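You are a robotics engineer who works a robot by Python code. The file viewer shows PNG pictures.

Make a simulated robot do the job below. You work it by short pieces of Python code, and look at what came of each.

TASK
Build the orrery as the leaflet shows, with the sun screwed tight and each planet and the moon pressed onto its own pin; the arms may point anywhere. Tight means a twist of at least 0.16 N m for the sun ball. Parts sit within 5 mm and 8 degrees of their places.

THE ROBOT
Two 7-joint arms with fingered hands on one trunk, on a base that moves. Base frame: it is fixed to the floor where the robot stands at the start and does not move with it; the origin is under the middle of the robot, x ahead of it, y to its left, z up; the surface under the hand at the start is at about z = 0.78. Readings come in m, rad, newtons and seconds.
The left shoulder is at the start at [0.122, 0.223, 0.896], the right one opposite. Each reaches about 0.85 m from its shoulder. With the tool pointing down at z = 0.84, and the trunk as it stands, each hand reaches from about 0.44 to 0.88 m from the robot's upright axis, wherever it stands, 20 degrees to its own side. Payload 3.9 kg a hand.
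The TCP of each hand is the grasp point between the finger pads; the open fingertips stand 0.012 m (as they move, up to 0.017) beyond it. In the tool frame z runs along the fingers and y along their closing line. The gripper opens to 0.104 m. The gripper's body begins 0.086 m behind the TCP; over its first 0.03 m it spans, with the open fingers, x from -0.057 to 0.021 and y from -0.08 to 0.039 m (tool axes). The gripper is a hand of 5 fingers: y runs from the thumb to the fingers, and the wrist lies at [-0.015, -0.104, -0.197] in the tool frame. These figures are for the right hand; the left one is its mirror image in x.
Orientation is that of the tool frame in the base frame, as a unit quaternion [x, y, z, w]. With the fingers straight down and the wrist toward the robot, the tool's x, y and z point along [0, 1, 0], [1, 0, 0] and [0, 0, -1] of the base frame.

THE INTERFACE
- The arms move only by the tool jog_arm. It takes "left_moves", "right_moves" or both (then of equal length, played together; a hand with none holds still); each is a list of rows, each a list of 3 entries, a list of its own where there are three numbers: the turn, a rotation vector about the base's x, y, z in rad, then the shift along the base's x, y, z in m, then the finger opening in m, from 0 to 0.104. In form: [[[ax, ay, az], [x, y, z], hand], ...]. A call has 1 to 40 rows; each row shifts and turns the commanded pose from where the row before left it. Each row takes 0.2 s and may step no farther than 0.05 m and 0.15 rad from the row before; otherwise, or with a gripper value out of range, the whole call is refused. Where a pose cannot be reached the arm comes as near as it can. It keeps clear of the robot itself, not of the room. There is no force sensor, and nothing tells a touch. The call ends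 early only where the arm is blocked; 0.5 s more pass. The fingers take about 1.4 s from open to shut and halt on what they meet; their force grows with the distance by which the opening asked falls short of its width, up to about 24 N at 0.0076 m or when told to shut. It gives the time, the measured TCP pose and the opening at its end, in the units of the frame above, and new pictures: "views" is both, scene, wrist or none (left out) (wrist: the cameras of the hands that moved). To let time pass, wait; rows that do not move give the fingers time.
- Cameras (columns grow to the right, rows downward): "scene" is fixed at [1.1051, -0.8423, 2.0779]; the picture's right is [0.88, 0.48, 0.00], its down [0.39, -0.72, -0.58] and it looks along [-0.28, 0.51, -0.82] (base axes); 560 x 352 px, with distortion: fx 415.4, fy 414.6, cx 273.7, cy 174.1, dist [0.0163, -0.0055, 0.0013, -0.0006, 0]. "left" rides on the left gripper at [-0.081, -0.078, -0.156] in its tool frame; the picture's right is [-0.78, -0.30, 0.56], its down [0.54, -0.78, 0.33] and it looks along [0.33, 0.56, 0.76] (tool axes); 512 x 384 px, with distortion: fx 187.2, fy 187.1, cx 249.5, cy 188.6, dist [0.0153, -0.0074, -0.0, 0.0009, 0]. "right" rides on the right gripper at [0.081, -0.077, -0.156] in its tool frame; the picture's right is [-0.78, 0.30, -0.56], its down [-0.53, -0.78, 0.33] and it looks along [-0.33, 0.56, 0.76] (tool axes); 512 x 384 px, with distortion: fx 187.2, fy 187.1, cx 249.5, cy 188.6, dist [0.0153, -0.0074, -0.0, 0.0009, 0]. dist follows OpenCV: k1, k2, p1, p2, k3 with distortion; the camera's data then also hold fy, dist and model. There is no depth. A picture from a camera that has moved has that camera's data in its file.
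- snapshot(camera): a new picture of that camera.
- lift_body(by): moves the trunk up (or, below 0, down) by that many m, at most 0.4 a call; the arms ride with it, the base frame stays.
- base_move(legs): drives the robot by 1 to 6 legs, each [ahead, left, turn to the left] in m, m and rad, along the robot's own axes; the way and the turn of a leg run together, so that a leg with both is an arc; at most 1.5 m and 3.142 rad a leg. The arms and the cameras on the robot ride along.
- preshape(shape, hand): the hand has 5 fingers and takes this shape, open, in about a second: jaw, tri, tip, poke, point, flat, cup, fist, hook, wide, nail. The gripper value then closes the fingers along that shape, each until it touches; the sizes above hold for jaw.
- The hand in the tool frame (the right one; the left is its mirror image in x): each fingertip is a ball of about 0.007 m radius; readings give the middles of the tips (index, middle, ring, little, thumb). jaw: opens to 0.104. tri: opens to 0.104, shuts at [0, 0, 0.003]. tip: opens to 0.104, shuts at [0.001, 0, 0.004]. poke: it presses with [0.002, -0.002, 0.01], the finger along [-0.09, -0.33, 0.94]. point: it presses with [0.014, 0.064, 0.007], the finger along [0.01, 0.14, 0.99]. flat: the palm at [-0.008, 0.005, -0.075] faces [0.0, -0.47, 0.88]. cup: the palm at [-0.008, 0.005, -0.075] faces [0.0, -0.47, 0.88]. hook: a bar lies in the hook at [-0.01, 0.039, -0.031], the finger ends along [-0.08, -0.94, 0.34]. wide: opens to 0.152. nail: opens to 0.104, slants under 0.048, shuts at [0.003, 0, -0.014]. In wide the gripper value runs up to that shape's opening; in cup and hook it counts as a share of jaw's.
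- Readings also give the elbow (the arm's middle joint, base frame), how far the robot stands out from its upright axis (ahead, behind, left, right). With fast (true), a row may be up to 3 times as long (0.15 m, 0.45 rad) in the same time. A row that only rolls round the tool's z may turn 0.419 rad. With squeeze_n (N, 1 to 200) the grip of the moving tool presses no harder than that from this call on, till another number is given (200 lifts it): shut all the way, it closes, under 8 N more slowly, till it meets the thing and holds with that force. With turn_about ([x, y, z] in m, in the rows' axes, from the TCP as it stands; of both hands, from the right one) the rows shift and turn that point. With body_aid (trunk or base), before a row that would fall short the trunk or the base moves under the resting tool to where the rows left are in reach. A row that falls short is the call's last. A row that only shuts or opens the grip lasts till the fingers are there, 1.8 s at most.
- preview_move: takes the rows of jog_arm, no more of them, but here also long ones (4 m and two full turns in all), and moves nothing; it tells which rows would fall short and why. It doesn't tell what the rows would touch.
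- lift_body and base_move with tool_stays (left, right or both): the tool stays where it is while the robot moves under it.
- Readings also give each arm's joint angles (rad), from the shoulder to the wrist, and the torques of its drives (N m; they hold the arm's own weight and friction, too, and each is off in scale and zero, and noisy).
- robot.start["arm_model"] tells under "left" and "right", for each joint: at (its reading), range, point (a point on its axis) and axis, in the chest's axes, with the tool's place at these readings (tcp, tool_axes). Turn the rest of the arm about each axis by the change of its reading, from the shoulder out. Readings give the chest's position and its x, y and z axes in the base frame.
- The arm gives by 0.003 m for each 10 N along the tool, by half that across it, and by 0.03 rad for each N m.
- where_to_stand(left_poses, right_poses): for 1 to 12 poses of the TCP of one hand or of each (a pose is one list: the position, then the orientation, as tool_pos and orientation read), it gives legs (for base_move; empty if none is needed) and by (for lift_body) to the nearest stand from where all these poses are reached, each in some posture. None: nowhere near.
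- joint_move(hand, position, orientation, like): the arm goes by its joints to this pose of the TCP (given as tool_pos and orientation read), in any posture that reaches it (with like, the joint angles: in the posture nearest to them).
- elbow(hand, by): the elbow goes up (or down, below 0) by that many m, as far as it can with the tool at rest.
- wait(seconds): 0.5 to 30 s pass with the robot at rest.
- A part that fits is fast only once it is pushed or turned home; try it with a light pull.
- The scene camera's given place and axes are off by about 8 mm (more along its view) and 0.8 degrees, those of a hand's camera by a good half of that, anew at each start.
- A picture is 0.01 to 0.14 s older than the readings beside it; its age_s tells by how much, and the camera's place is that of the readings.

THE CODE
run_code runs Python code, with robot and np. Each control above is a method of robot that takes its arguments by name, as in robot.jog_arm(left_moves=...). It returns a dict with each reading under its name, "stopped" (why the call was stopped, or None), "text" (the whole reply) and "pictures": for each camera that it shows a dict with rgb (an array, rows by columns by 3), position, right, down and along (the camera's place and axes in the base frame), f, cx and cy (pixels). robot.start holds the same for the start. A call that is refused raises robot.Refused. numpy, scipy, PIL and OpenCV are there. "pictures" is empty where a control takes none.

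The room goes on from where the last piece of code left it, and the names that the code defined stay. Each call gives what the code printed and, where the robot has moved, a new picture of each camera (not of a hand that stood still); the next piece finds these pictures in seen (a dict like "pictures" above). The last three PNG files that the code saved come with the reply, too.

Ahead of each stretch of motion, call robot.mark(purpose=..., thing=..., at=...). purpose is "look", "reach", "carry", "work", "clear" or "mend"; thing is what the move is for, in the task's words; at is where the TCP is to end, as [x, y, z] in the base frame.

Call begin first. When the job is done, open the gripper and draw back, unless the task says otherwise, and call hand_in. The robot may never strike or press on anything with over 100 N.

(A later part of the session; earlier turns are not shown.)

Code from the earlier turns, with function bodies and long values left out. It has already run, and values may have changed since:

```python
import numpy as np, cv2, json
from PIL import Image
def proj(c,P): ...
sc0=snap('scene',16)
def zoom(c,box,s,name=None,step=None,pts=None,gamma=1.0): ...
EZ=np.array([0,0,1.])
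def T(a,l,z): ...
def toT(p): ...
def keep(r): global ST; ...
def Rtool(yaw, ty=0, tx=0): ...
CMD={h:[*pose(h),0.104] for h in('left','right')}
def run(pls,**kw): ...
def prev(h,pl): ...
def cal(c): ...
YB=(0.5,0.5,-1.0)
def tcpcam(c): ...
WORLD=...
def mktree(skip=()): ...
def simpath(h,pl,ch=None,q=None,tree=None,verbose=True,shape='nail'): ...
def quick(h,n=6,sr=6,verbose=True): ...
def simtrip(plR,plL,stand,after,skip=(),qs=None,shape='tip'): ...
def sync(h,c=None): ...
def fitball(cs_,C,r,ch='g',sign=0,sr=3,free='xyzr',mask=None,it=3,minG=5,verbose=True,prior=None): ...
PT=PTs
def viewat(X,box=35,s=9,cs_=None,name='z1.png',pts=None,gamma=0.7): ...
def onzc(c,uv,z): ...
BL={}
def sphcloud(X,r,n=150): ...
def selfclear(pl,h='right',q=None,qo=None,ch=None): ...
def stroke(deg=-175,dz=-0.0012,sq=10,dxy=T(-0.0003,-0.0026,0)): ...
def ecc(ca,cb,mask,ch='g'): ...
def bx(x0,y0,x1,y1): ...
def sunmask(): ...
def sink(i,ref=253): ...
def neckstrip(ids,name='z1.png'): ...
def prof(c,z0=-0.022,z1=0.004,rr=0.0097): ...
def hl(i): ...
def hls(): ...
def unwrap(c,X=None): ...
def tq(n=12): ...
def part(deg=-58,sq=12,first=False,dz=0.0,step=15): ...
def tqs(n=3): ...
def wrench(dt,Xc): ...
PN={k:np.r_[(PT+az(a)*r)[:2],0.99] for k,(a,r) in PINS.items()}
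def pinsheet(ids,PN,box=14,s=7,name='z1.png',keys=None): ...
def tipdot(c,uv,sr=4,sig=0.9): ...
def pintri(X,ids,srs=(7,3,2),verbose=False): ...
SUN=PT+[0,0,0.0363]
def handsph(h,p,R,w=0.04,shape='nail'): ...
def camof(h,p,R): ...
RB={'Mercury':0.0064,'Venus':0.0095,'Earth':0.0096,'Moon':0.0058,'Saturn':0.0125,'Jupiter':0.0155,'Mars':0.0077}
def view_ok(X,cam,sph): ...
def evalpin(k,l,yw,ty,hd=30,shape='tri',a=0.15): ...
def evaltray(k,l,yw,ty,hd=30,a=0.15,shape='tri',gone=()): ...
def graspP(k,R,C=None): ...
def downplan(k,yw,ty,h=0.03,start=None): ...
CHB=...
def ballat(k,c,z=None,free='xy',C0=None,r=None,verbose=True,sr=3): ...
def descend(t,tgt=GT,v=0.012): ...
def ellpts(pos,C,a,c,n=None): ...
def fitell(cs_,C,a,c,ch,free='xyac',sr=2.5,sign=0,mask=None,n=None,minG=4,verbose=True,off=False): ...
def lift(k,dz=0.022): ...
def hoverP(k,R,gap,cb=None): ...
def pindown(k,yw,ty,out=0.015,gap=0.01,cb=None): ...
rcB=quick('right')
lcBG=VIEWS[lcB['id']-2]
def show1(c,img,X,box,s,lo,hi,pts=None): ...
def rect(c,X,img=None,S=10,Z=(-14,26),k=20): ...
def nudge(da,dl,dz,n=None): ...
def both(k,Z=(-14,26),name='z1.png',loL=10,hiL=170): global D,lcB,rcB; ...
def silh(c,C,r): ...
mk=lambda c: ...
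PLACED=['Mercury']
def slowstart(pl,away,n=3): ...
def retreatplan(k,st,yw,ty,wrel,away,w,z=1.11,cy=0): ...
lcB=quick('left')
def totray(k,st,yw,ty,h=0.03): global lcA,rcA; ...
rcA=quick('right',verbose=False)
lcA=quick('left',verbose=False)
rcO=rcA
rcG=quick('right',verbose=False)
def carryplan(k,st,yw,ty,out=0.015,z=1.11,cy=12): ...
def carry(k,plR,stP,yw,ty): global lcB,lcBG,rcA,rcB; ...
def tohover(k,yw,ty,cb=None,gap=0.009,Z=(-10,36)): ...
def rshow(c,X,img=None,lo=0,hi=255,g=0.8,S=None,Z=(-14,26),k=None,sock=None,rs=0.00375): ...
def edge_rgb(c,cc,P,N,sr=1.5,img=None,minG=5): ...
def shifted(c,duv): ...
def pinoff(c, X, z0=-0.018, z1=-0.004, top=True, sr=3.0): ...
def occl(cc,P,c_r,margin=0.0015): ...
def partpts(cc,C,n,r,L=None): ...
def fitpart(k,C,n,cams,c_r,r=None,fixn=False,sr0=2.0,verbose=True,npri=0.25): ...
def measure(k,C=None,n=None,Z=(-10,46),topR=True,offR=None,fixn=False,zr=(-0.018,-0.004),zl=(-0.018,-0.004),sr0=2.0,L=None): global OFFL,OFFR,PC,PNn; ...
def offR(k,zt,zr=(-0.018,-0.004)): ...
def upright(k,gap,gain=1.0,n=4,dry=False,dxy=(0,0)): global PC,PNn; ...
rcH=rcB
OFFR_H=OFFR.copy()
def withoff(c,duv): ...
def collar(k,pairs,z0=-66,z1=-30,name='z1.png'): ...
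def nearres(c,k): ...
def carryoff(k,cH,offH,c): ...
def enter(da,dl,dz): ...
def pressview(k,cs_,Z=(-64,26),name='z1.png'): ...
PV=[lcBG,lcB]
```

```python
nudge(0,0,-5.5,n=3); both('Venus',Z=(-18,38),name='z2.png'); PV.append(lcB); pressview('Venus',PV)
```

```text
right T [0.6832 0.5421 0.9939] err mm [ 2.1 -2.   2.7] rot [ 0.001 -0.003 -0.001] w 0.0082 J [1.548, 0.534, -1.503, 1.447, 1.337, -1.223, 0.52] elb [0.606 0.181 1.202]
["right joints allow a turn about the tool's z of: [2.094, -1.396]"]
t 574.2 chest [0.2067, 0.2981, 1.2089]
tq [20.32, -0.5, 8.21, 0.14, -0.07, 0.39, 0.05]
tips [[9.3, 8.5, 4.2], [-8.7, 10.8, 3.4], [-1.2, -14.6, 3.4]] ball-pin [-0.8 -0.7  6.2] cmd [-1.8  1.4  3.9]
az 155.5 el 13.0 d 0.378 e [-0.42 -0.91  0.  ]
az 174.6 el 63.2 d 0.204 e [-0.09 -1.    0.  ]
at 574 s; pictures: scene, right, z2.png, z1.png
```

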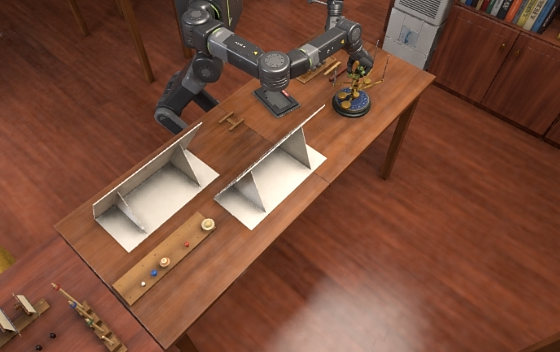

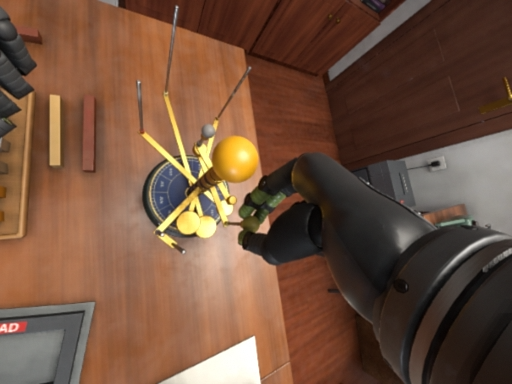

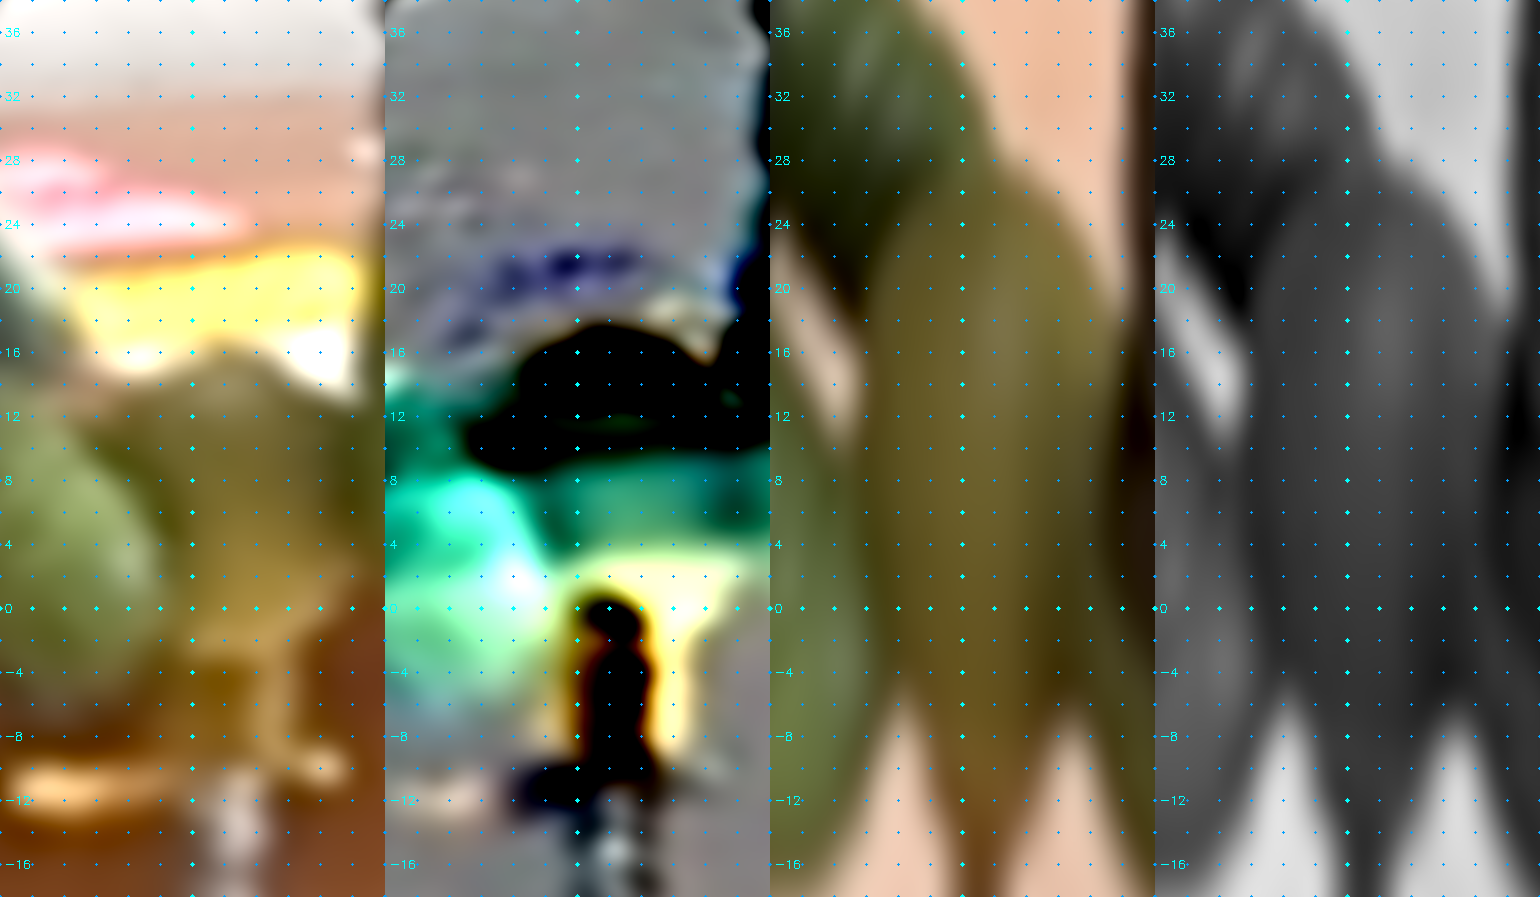

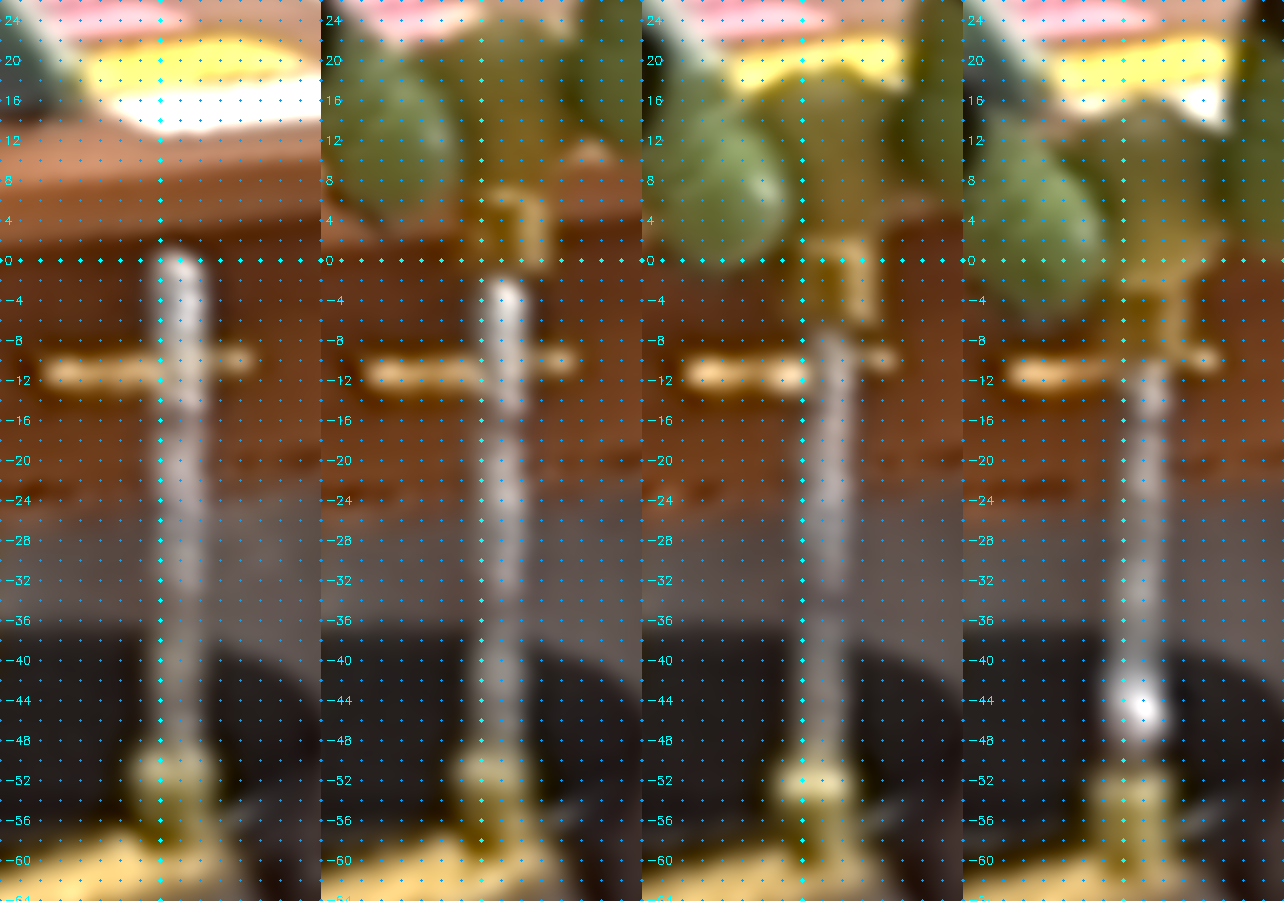

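```python
nudge(0,0,-2.2,n=2); both('Venus',Z=(-18,38),name='z2.png'); PV=[lcBG,PV[-1],lcB]
nudge(0,0,9.5,n=4); both('Venus',Z=(-18,38),name='z2.png'); PV.append(lcB); pressview('Venus',PV)
```

```text
right T [0.6846 0.5423 0.9933] err mm [ 3.5 -1.7  4.3] rot [ 0.001 -0.003 -0.001] w 0.007 J [1.546, 0.534, -1.503, 1.449, 1.335, -1.222, 0.52] elb [0.606 0.181 1.202]
["right joints allow a turn about the tool's z of: [2.094, -1.396]"]
t 575.0 chest [0.2063, 0.2983, 1.2096]
tq [19.1, -0.77, 7.53, 0.32, -0.01, 0.49, 0.05]
tips [[9.2, 8.3, 3.8], [-8.7, 10.8, 3.4], [0.2, -15.4, 3.4]] ball-pin [-1.1 -0.6  5.7] cmd [-1.8  1.4  1.7]
az 155.5 el 13.1 d 0.378 e [-0.41 -0.91  0.  ]
az 174.1 el 63.1 d 0.203 e [-0.1  -0.99  0.  ]
right T [0.6821 0.5439 0.9993] err mm [ 1.  -0.2  0.8] rot [-0.    -0.     0.001] w 0.0081 J [1.555, 0.532, -1.496, 1.45, 1.34, -1.236, 0.522] elb [0.606 0.185 1.201]
["right joints allow a turn about the tool's z of: [2.094, -1.396]"]
t 576.2 chest [0.2072, 0.2982, 1.2093]
tq [25.77, 1.68, 10.59, -0.28, -0.27, 0.17, 0.02]
tips [[9.4, 10.3, 5.0], [-9.3, 11.4, 4.4], [0.6, -13.4, 3.3]] ball-pin [-2.1  1.4 11.9] cmd [-1.8  1.4 11.2]
az 155.3 el 13.0 d 0.378 e [-0.42 -0.91  0.  ]
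az 172.7 el 63.7 d 0.209 e [-0.13 -0.99  0.  ]
at 576 s; pictures: scene, right, z2.png, z1.png
```

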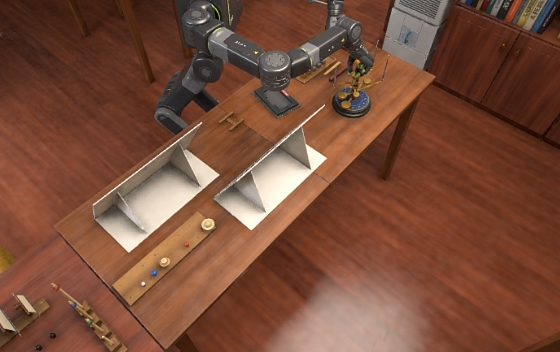

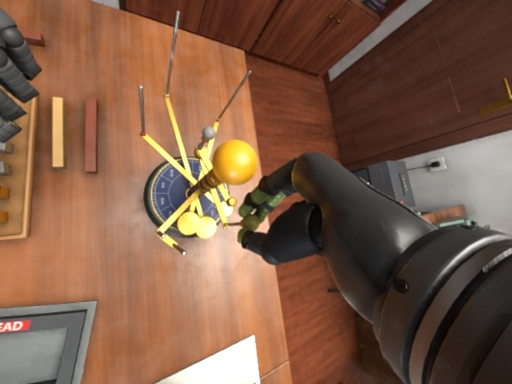

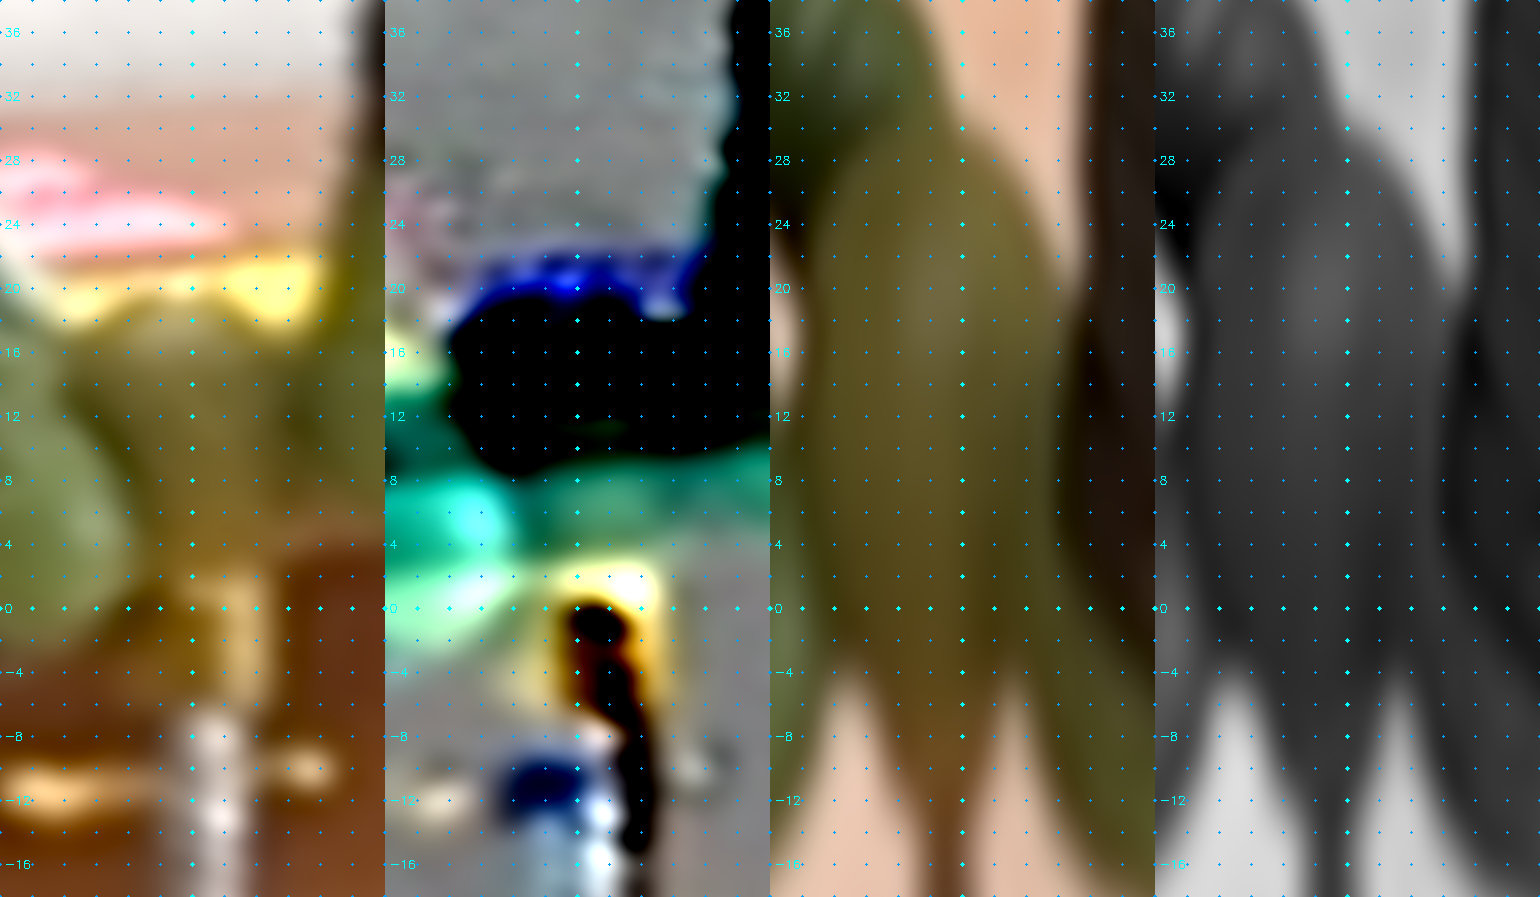

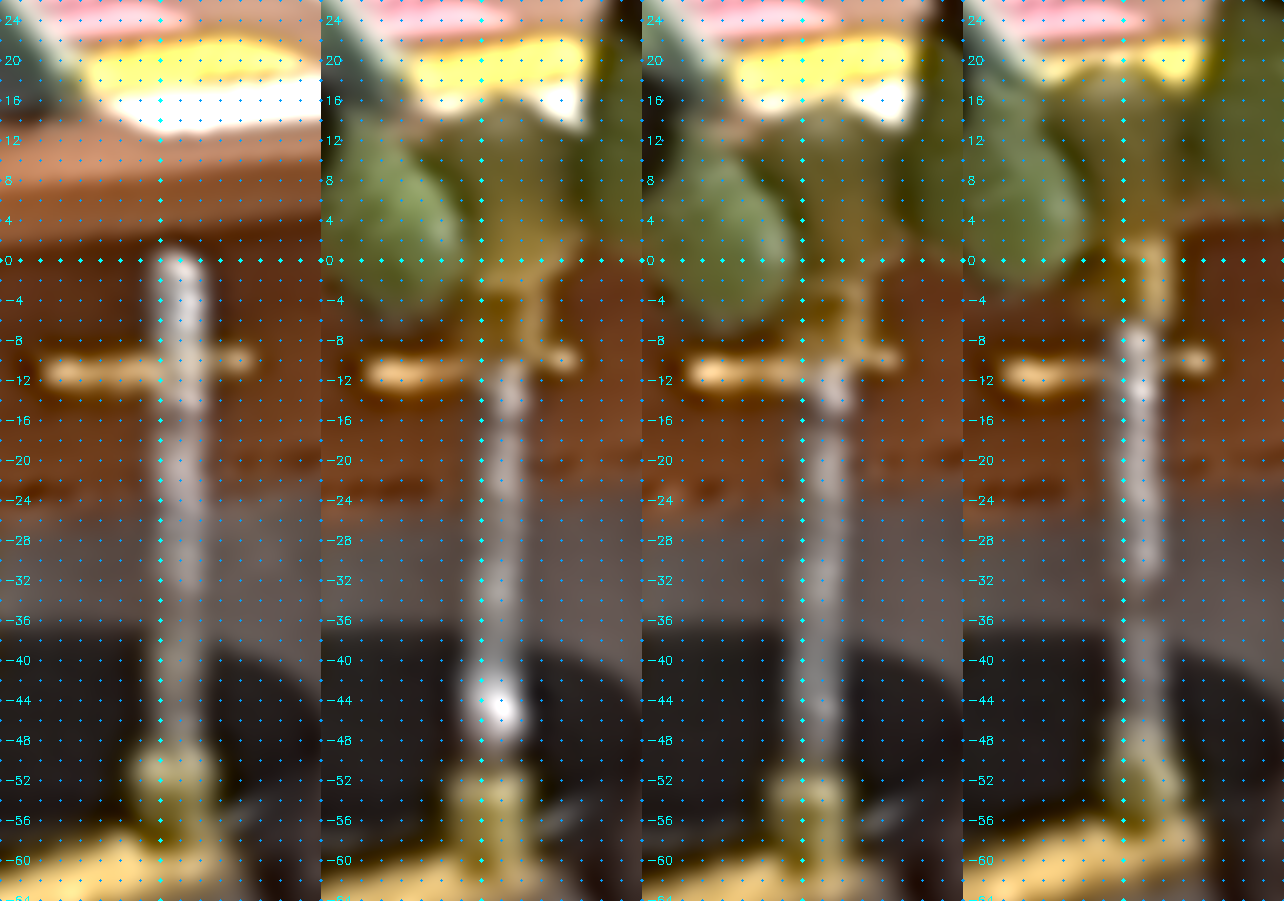

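```python
PLACED=['Mercury','Venus']; WORLD['bVenus']=sphcloud(PN['Venus']+[0,0,0.0098],0.0095); OT=mktree()
for l in(-0.23,-0.26):
    for yw,ty in((-10,-12),(0,-12),(10,-12),(0,-8),(10,0)): evaltray('Earth',l,yw,ty)
for l in(0.28,0.34,0.38):
    for yw,ty in((70,-12),(85,-12)): evalpin('Earth',l,yw,ty)
```

```text
Earth l -0.23 yaw -10 ty -12 ik 0.0000 lim 0.40 j4 {'fore': 19, 'wrist': 30, 'tips': 22, 'curl': 42, 'thenar': 46, 'body': 53} Lclear 104 [ 1.27  1.34 -1.98  2.12  0.43 -1.33  1.82]
Earth l -0.23 yaw 0 ty -12 ik 0.0000 lim 0.38 j4 {'fore': 15, 'wrist': 24, 'tips': 18, 'curl': 42, 'thenar': 50, 'body': 52} Lclear 104 [ 1.27  1.4  -2.    2.14  0.34 -1.2   1.7 ]
Earth l -0.23 yaw 10 ty -12 ik 0.0000 lim 0.37 j4 {'fore': 14, 'wrist': 21, 'tips': 14, 'curl': 43, 'thenar': 54, 'body': 51, 'roll': 59} Lclear 104 [ 1.29  1.46 -2.03  2.15  0.27 -1.06  1.57]
Earth l -0.23 yaw 0 ty -8 ik 0.0000 lim 0.37 j4 {'fore': 15, 'wrist': 24, 'tips': 18, 'curl': 39, 'thenar': 52, 'body': 55} Lclear 104 [ 1.28  1.44 -2.01  2.14  0.32 -1.12  1.73]
Earth l -0.23 yaw 10 ty 0 ik 0.0000 lim 0.40 j4 {'fore': 33, 'wrist': 29, 'tips': 14, 'curl': 35} Lclear 104 [ 1.36  1.57 -2.11  2.11  0.27 -0.77  1.63]
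Earth l -0.26 yaw -10 ty -12 ik 0.0000 lim 0.41 j4 {'fore': 24, 'wrist': 30, 'tips': 22, 'curl': 42, 'thenar': 46, 'body': 53} Lclear 76 [ 1.26  1.25 -1.94  2.11  0.46 -1.4   1.85]
Earth l -0.26 yaw 0 ty -12 ik 0.0000 lim 0.38 j4 {'fore': 19, 'wrist': 24, 'tips': 18, 'curl': 42, 'thenar': 50, 'body': 52} Lclear 76 [ 1.25  1.31 -1.95  2.13  0.37 -1.28  1.72]
Earth l -0.26 yaw 10 ty -12 ik 0.0000 lim 0.37 j4 {'fore': 18, 'wrist': 21, 'tips': 14, 'curl': 43, 'thenar': 54, 'body': 51, 'roll': 59} Lclear 76 [ 1.24  1.37 -1.97  2.15  0.3  -1.14  1.59]
Earth l -0.26 yaw 0 ty -8 ik 0.0000 lim 0.37 j4 {'fore': 19, 'wrist': 24, 'tips': 18, 'curl': 39, 'thenar': 52, 'body': 55} Lclear 76 [ 1.24  1.36 -1.95  2.14  0.35 -1.19  1.75]
Earth l -0.26 yaw 10 ty 0 ik 0.0000 lim 0.39 j4 {'fore': 35, 'wrist': 29, 'tips': 14, 'curl': 35} Lclear 76 [ 1.27  1.49 -2.    2.12  0.28 -0.85  1.67]
Earth l 0.28 yaw 70 ty -12 ik 0.0000 lim 0.80 {'tips': 18, 'curl': 35} self 84 | L az 162 el 18 d 0.28 uv [144. 138.] stereo 41 vis L 11.6 R 6.9 Lclear 87
Earth l 0.28 yaw 85 ty -12 ik 0.0000 lim 0.83 {'tips': 13, 'curl': 35} self 76 | L az 162 el 18 d 0.28 uv [144. 138.] stereo 49 vis L 8.8 R 6.9 Lclear 87
Earth l 0.34 yaw 70 ty -12 ik 0.0000 lim 0.61 {'tips': 18, 'curl': 35} self 118 | L az 150 el 16 d 0.30 uv [161.  99.] stereo 48 vis L 9.8 R 6.9 Lclear 68
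Earth l 0.34 yaw 85 ty -12 ik 0.0000 lim 0.64 {'tips': 13, 'curl': 35} self 113 | L az 150 el 16 d 0.30 uv [161.  99.] stereo 58 vis L 6.6 R 6.9 Lclear 68
Earth l 0.38 yaw 70 ty -12 ik 0.0000 lim 0.49 {'tips': 18, 'curl': 35} self 149 | L az 144 el 15 d 0.32 uv [171.  75.] stereo 53 vis L 8.7 R 6.9 Lclear 79
Earth l 0.38 yaw 85 ty -12 ik 0.0000 lim 0.53 {'tips': 13, 'curl': 35} self 144 | L az 144 el 15 d 0.32 uv [171.  75.] stereo 63 vis L 5.5 R 6.9 Lclear 79
at 576 s; pictures: none, as the robot has not moved
```

```python
stE=(0.15,-0.25,30); sync('right',rcB)
d=PN['Venus']-PT; d[2]=0; d/=np.linalg.norm(d)
plR=retreatplan('Earth',stE,-10,-12,0.028,EZ*0.048+d*0.003,0.030,cy=28); prev('right',plR); selfclear(plR)
simpath('right',plR[:5],tree=mktree(('bVenus','pinVenus')),shape='tri')
ch,q,out=simtrip(plR,None,stE,{'right':downplan('Earth',-10,-12)},skip=('earth',),shape='tri')
```

```text
every row is in reach
self (0.199, 'cam', 'body', array([0.68, 0.54, 1.  ]))
sim right 5 err 0.0000 lim 0.69(j6) tips:8 curl:47 thenar:64 body:42 [ 1.63  0.54 -1.46  1.44  1.41 -1.32  0.49] [0.604 0.183 1.224]
sim right 16 err 0.0000 lim 0.27(j4) tips:4 curl:31 thenar:61 body:42 [ 1.79  1.59 -1.4   2.25  1.19 -1.56  0.75] [ 0.454 -0.11   1.216]
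drive right tips:74 curl:98 tcp [ 0.675 -0.437  1.11 ]
drive left tips:83 curl:70 body:75 tcp [0.456 0.09  0.912]
sim right 9 err 0.0000 lim 0.22(j4) fore:25 wrist:21 tips:29 curl:69 thenar:72 roll:53 [ 1.27  1.34 -1.87  2.17  0.5  -1.43  1.77] [ 0.508 -0.659  1.174]
at 576 s; pictures: scene
```

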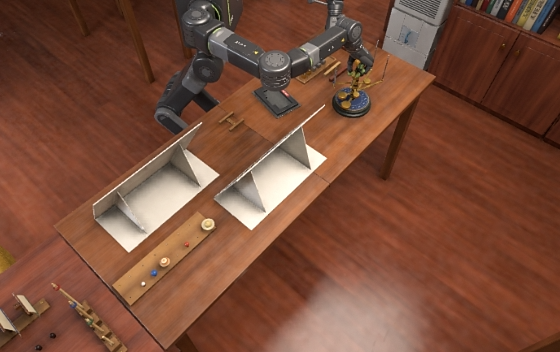

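```python
stE=(0.15,-0.222,30)
plR=retreatplan('Earth',stE,-12,-12,0.028,EZ*0.048+d*0.003,0.030,cy=28); prev('right',plR)
ch,q,out=simtrip(plR,None,stE,{'right':downplan('Earth',-12,-12)+[(graspP('Earth',Rtool(-12,-12)),None,None)]},skip=('earth',),shape='tri')
for uv in((55,232),(166,345),(435,75),(330,25)): print(np.round(toT(onzc(sc0,np.array(uv,float),0.7805)),3))
```

```text
every row is in reach
sim right 17 err 0.0000 lim 0.27(j4) tips:4 curl:31 thenar:61 body:42 [ 1.79  1.66 -1.39  2.24  1.2  -1.55  0.7 ] [ 0.433 -0.123  1.211]
drive right tips:74 curl:97 tcp [ 0.675 -0.437  1.11 ]
drive left curl:70 body:74 tcp [0.456 0.118 0.912]
sim right 10 err 0.0000 lim 0.22(j4) fore:18 wrist:26 tips:22 curl:42 thenar:45 body:53 roll:55 [ 1.23  1.36 -1.93  2.11  0.44 -1.34  1.83] [ 0.501 -0.638  1.172]
[ 0.276 -0.566  0.78 ]
[ 0.839 -0.546  0.78 ]
[0.83 1.   0.78]
[0.257 0.973 0.78 ]
at 576 s; pictures: scene
```

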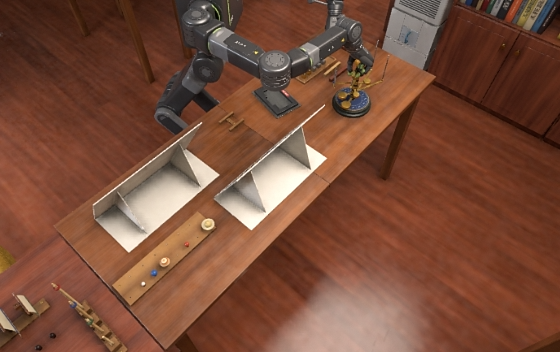

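```python
def letgo(k,plR,Z=(-64,26)):
    global lcB
    robot.mark(purpose='clear',thing=k,at=[float(x) for x in plR[-1][0]])
    r=run({'right':plR},squeeze_n=200); assert not r['stopped']
    lcB=quick('left',verbose=False); pressview(k,[lcBG,lcB],Z=Z,name='z3.png')
letgo('Venus',plR)
C,rr=fitball([lcB],PN['Venus']+[0,0,0.0098],0.0095,ch=CHB['Venus'],free='z'); print(np.round(1000*toT(C-PN['Venus']),1))
```

```text
right T [0.6787 0.1338 1.1131] err mm [ 0.5 -0.6  3.1] rot [ 0.005 -0.001 -0.003] w 0.0291 J [1.745, 1.66, -1.335, 2.238, 1.211, -1.557, 0.7] elb [ 0.433 -0.123  1.21 ]
["right joints allow a turn about the tool's z of: [0.698, -2.967]"]
t 581.8 chest [0.2055, 0.2959, 1.2088]
ball [0.6824 0.5421 0.9927] r 0.0095 n [59] med 0.50
[0.  0.  8.9]
at 582 s; pictures: scene, right, z3.png
```

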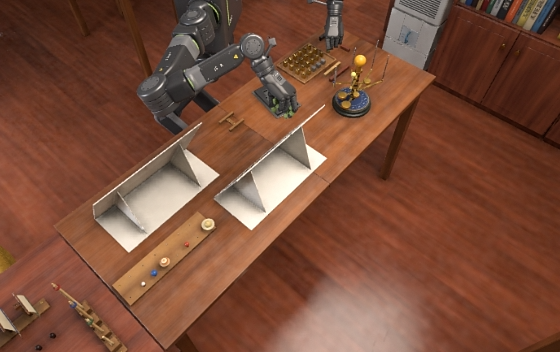

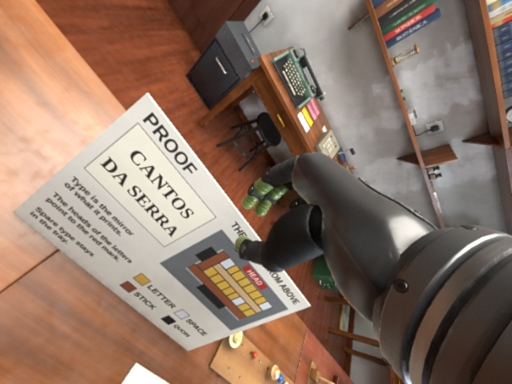

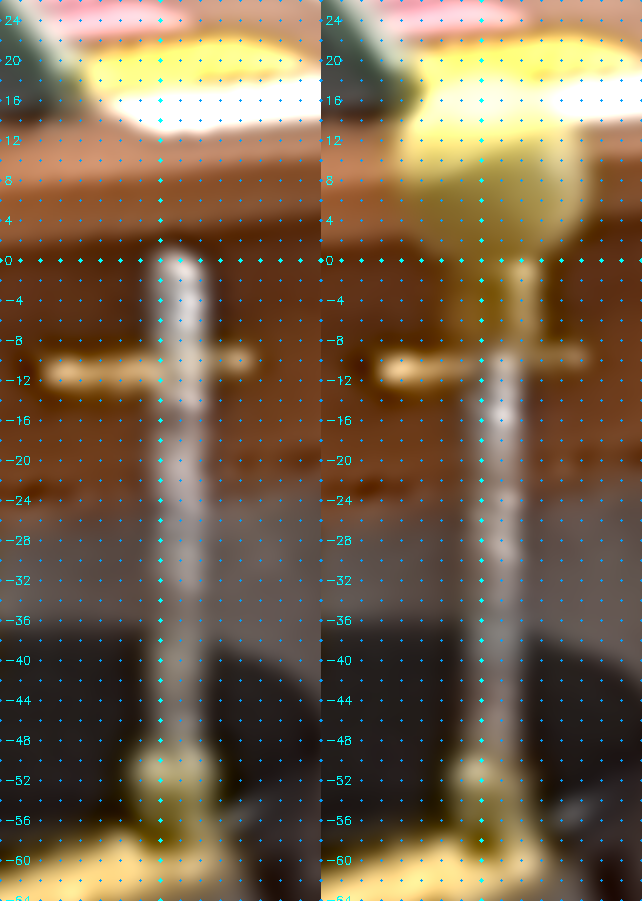

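```python
totray('Earth',stE,-12,-12)
X,t=ballat('Earth',rcA); viewat(X,36,9,cs_=[rcA,lcA],pts=silh(rcA,X,RB['Earth']))
```

```text
leg [-0.287 -0.491 -0.005] now [ 0.1517 -0.2166  0.    ] hd 30.3 None
left [0.4578 0.1217 0.913 ] err [ 0.7 -1.8  3. ] [-0.002  0.002  0.004] 0.03
right [ 0.6789 -0.4321  1.1111] err [ 0.5 -3.8  1.1] [ 0.007  0.001 -0.003] 0.0291
t 585.5 chest [0.0736, -0.2545, 1.2088]
few 0
sim right 9 err 0.0000 lim 0.22(j4) fore:23 wrist:23 tips:28 curl:69 thenar:71 roll:55 [ 1.23  1.43 -1.85  2.18  0.49 -1.39  1.76] [ 0.491 -0.649  1.18 ]
right T [ 0.6515 -0.4368  0.8411] err mm [1.1 0.3 0.7] rot [ 0.    -0.001  0.001] w 0.0291 J [1.143, 1.433, -1.751, 2.189, 0.475, -1.398, 1.749] elb [ 0.491 -0.648  1.176]
["right joints allow a turn about the tool's z of: [1.396, -4.363]"]
t 587.7 chest [0.0733, -0.2546, 1.2099]
few 0
ball [ 0.6502 -0.4376  0.807 ] r 0.0094 n [72] med 0.15
in tool [ 5.6  0.6 30.7] world-tcp [  0.5  -1.1 -31.2]
at 588 s; pictures: scene, right, left, z1.png
```

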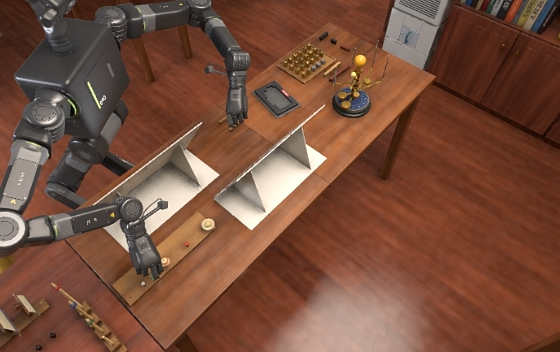

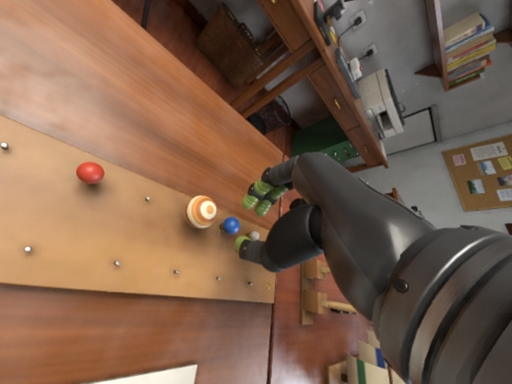

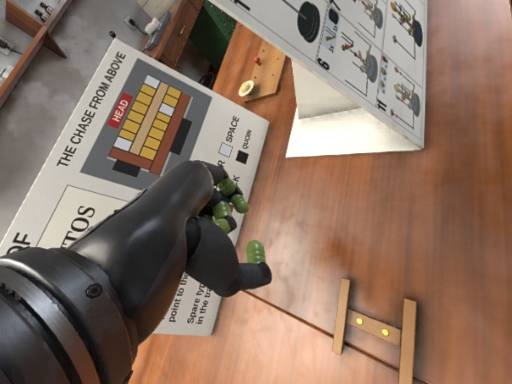

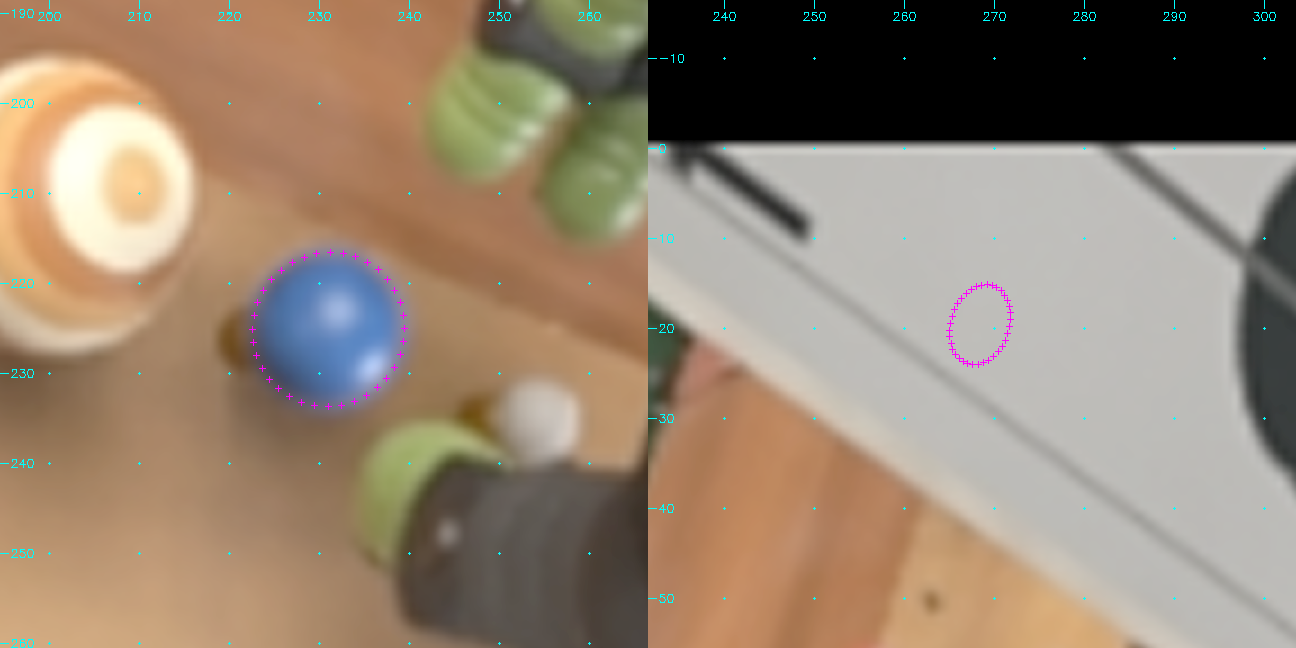

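```python
RB['Earth']=0.0095; GT=np.array([-0.0008,0.0002,0.0042])
r=descend(t,GT); rcA=quick('right',verbose=False); X,t=ballat('Earth',rcA); print(ST['right_joint torques'],np.round(1000*rcA['tips'][[0,1,4]],1))
viewat(X,24,14,cs_=[rcA],pts=silh(rcA,X,RB['Earth']))
```

```text
right T [ 0.6516 -0.4356  0.8145] err mm [0.7 0.8 1.3] rot [-0.005 -0.001 -0.001] w 0.0291 J [1.115, 1.377, -1.808, 2.122, 0.424, -1.354, 1.81] elb [ 0.497 -0.64   1.17 ]
["right joints allow a turn about the tool's z of: [1.571, -1.047]"]
t 589.0 chest [0.073, -0.2534, 1.2128]
few 0
ball [ 0.65   -0.4387  0.807 ] r 0.0096 n [72] med 0.20
in tool [-1.9  0.4  6.9] world-tcp [-0.3 -3.4 -6.4]
[8.04, 5.85, 6.62, 2.37, -0.38, -0.34, 0.07] [[ 10.   20.6   4.5]
 [ -9.1  21.9   4. ]
 [  0.  -23.5   3. ]]
at 589 s; pictures: scene, right, z1.png
```

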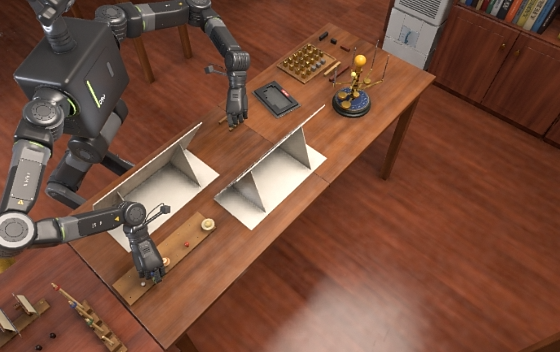

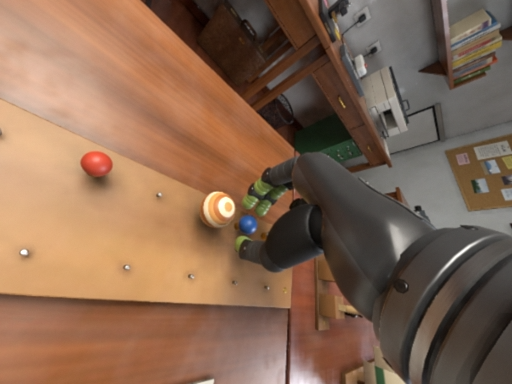

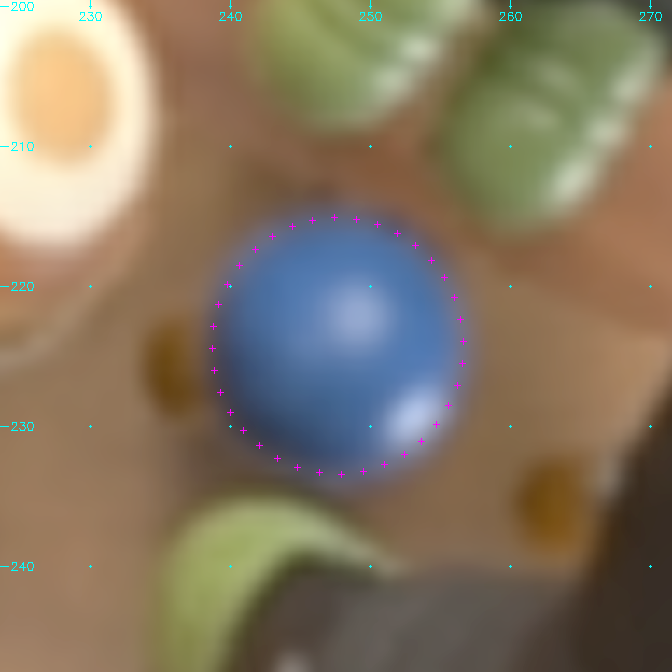

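```python
def closeon(k,d,sq=5,rows_=4):
    global rcG,rcO
    p,R,w=CMD['right']; rcO=rcA; p1=p+R@d
    r=run({'right':[(p1,R,w)]*(2 if np.linalg.norm(d)>0.0005 else 0)+[(p1,R,0.0)]*rows_},squeeze_n=sq); rcG=quick('right',verbose=False); X,t=ballat(k,rcG); print(np.round(1000*rcG['tips'][[0,1,4]],1).tolist())
    Image.fromarray(np.hstack([zoom(c,(222,198,274,250),10,None,10,gamma=0.7) for c in (rcO,rcG)])).save('z1.png')
closeon('Earth',np.array([-0.0006,0.0,0.0022]),rows_=5)
WORLD.pop('earth',None); OT=mktree(); stP=(0.15,0.29,30); YW=80
plR=carryplan('Earth',stP,YW,-12,cy=25); prev('right',plR); selfclear(plR)
ch,q,out=simtrip(plR,None,stP,{'right':pindown('Earth',YW,-12)},shape='tri')
```

```text
right T [ 0.6514 -0.4365  0.8121] err mm [0.7 0.9 1. ] rot [-0.005 -0.001 -0.001] w 0.0107 J [1.11, 1.377, -1.81, 2.117, 0.419, -1.351, 1.815] elb [ 0.5   -0.638  1.171]
["right joints allow a turn about the tool's z of: [1.571, -1.047]"]
t 591.5 chest [0.073, -0.2534, 1.2128]
few 0
ball [ 0.6505 -0.4438  0.807 ] r 0.0092 n [62] med 0.18
in tool [-5.3  1.8  4.8] world-tcp [ 0.5 -6.4 -3.6]
[[8.6, 8.6, 4.1], [-9.4, 14.6, 3.6], [0.0, -14.8, 3.1]]
every row is in reach
self (0.14, 'tips', 'body', array([0.59, 0.03, 1.11]))
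sim right 23 err 0.0001 lim 0.20(j4) fore:18 wrist:25 tips:15 curl:45 thenar:45 body:57 roll:55 [ 1.65  0.46 -1.35  1.73  1.24 -1.28  0.36] [ 0.6   -0.359  1.235]
drive right  tcp [0.589 0.533 1.11 ]
drive left curl:81 body:85 tcp [0.456 0.627 0.913]
sim right 3 err 0.0000 lim 0.77(j4) tips:26 curl:46 body:74 [ 1.49  0.46 -1.45  1.71  1.06 -1.13  0.39] [0.597 0.146 1.185]
at 592 s; pictures: scene, right, z1.png
```

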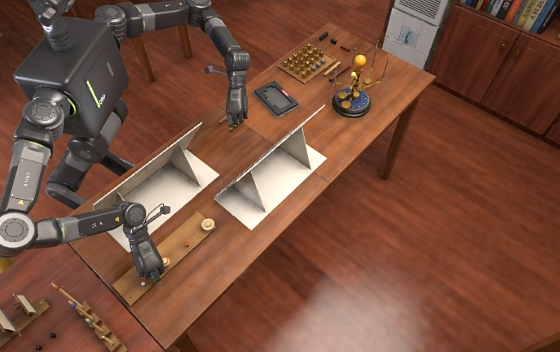

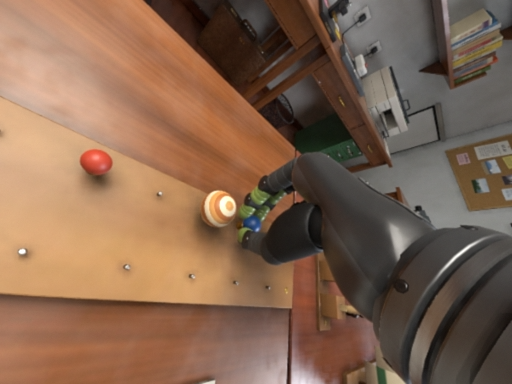

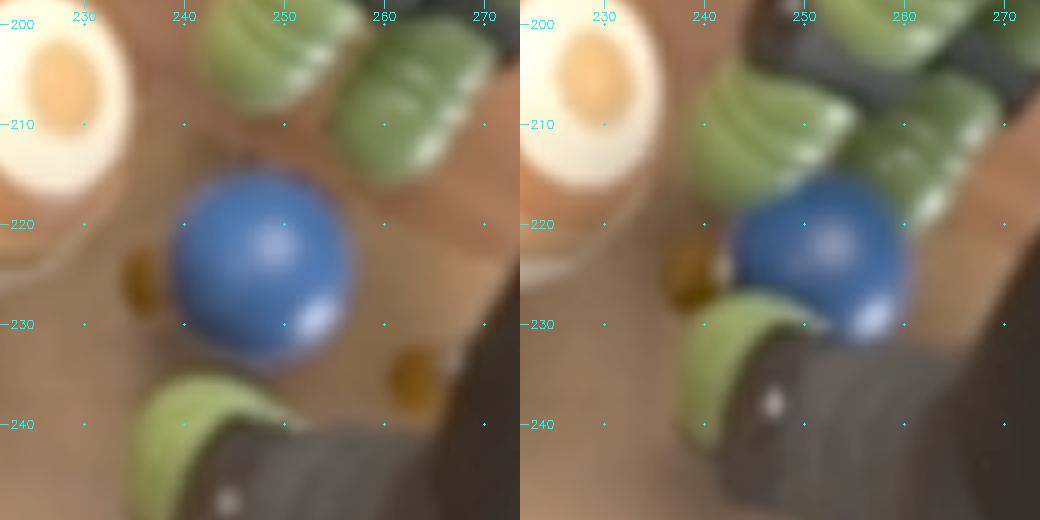

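```python
for nm,b in(('jup',bx(205,192,234,224)),('pegs',bx(180,268,240,290)),('mars',bx(78,148,115,180))):
    f,e=ecc(rcO,rcG,b); print(nm,np.round(f,2))
f,e=ecc(rcO,rcG,bx(231,222,238,230)); print('socket',np.round(f,2))
Image.fromarray(np.hstack([zoom(c,(228,210,264,240),20,None,5,gamma=0.6) for c in (rcO,rcG)])).save('z1.png')
cc=cal(rcO); X0=BL['earth'][0]; p,R=tcpcam(rcO)
for nm,d in(('-x',-R[:,0]),('+y',R[:,1]),('up',EZ)): print(nm,np.round(proj(cc,X0+d*0.001)-proj(cc,X0),2))
```

```text
jup [ 0.94 -1.    1.02 -0.84]
pegs [ 0.78 -0.34  1.02 -1.87]
mars [-0.29 -1.89  1.02 -0.46]
socket [-0.11  1.    1.16 -4.39]
-x [0.75 0.43]
+y [ 0.27 -0.84]
up [ 0.66 -0.09]
at 592 s; pictures: z1.png
```

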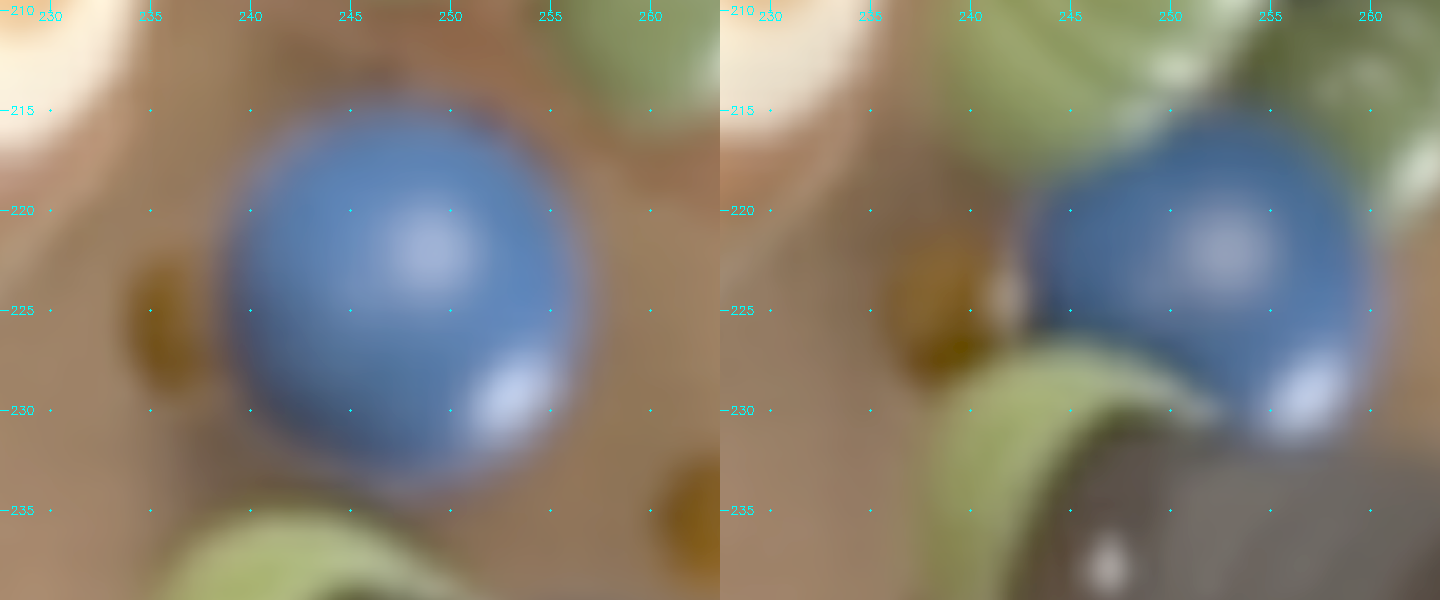

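```python
p,R,w=CMD['right']; robot.mark(purpose='mend',thing='Earth',at=[float(x) for x in p+R@[-0.0024,0,0.0005]])
p1=p+R@np.array([-0.0024,0.0008,0.0008])
r=run({'right':[(p,R,0.012),(p,R,0.019),(p,R,0.027),(p1,R,0.027),(p1,R,0.027)]})
rcA=quick('right',verbose=False); X,t=ballat('Earth',rcA); print(np.round(1000*rcA['tips'][[0,1,4]],1))
Image.fromarray(np.hstack([zoom(c,(222,198,274,250),10,None,10,gamma=0.7) for c in (rcO,rcA)])).save('z1.png')
```

```text
right T [ 0.6509 -0.4375  0.8114] err mm [-0.   2.5  0.6] rot [-0.002 -0.002 -0.002] w 0.0269 J [1.108, 1.384, -1.81, 2.119, 0.415, -1.344, 1.813] elb [ 0.499 -0.639  1.173]
["right joints allow a turn about the tool's z of: [1.571, -1.047]"]
t 593.4 chest [0.0729, -0.2535, 1.2128]
few 0
ball [ 0.649 -0.438  0.807] r 0.0095 n [72] med 0.15
in tool [ 1.4 -0.5  2.9] world-tcp [-0.4  0.8 -3.2]
[[  8.9  20.9   3.1]
 [ -8.9  21.8   4.9]
 [  0.5 -21.    2.6]]
at 593 s; pictures: scene, right, z1.png
```

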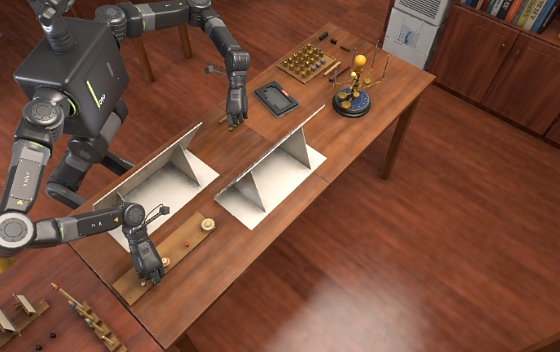

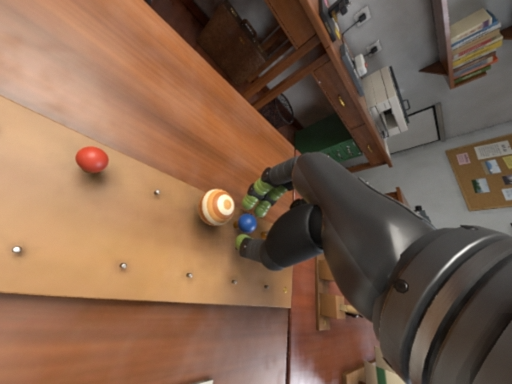

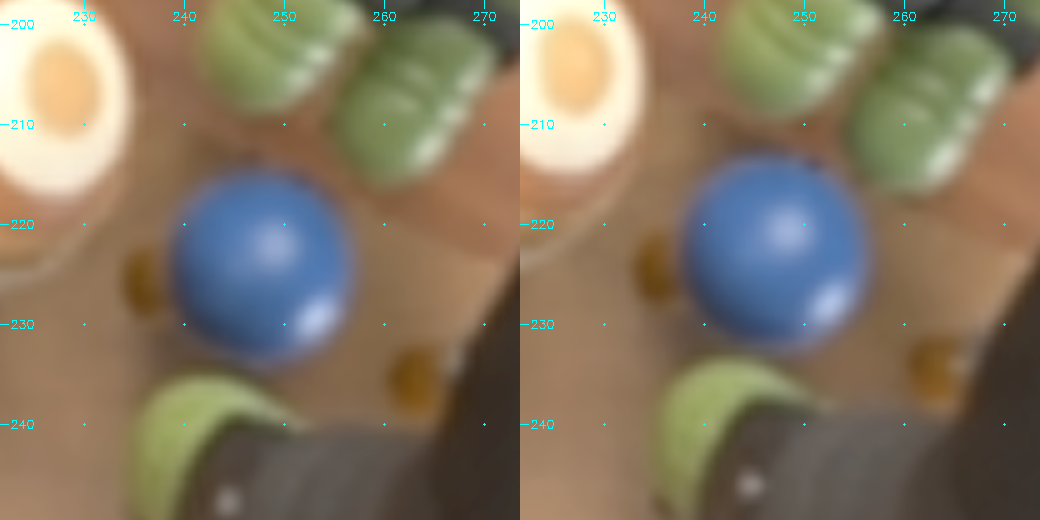

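```python
robot.mark(purpose='reach',thing='Earth',at=[float(x) for x in CMD['right'][0]])
closeon('Earth',np.zeros(3),sq=4.5,rows_=4)
```

```text
right T [ 0.6509 -0.4375  0.8114] err mm [-0.   2.5  0.6] rot [-0.005 -0.001 -0.001] w 0.0117 J [1.108, 1.384, -1.81, 2.119, 0.415, -1.346, 1.813] elb [ 0.499 -0.639  1.173]
["right joints allow a turn about the tool's z of: [1.571, -1.047]"]
t 595.2 chest [0.073, -0.2534, 1.2128]
few 0
ball [ 0.6517 -0.4375  0.807 ] r 0.0095 n [72] med 0.19
in tool [2.4 2.  2.8] world-tcp [ 2.3  1.3 -3.2]
[[9.1, 14.4, 4.5], [-9.5, 11.2, 2.4], [-0.3, -13.8, 3.9]]
at 595 s; pictures: scene, right, z1.png
```

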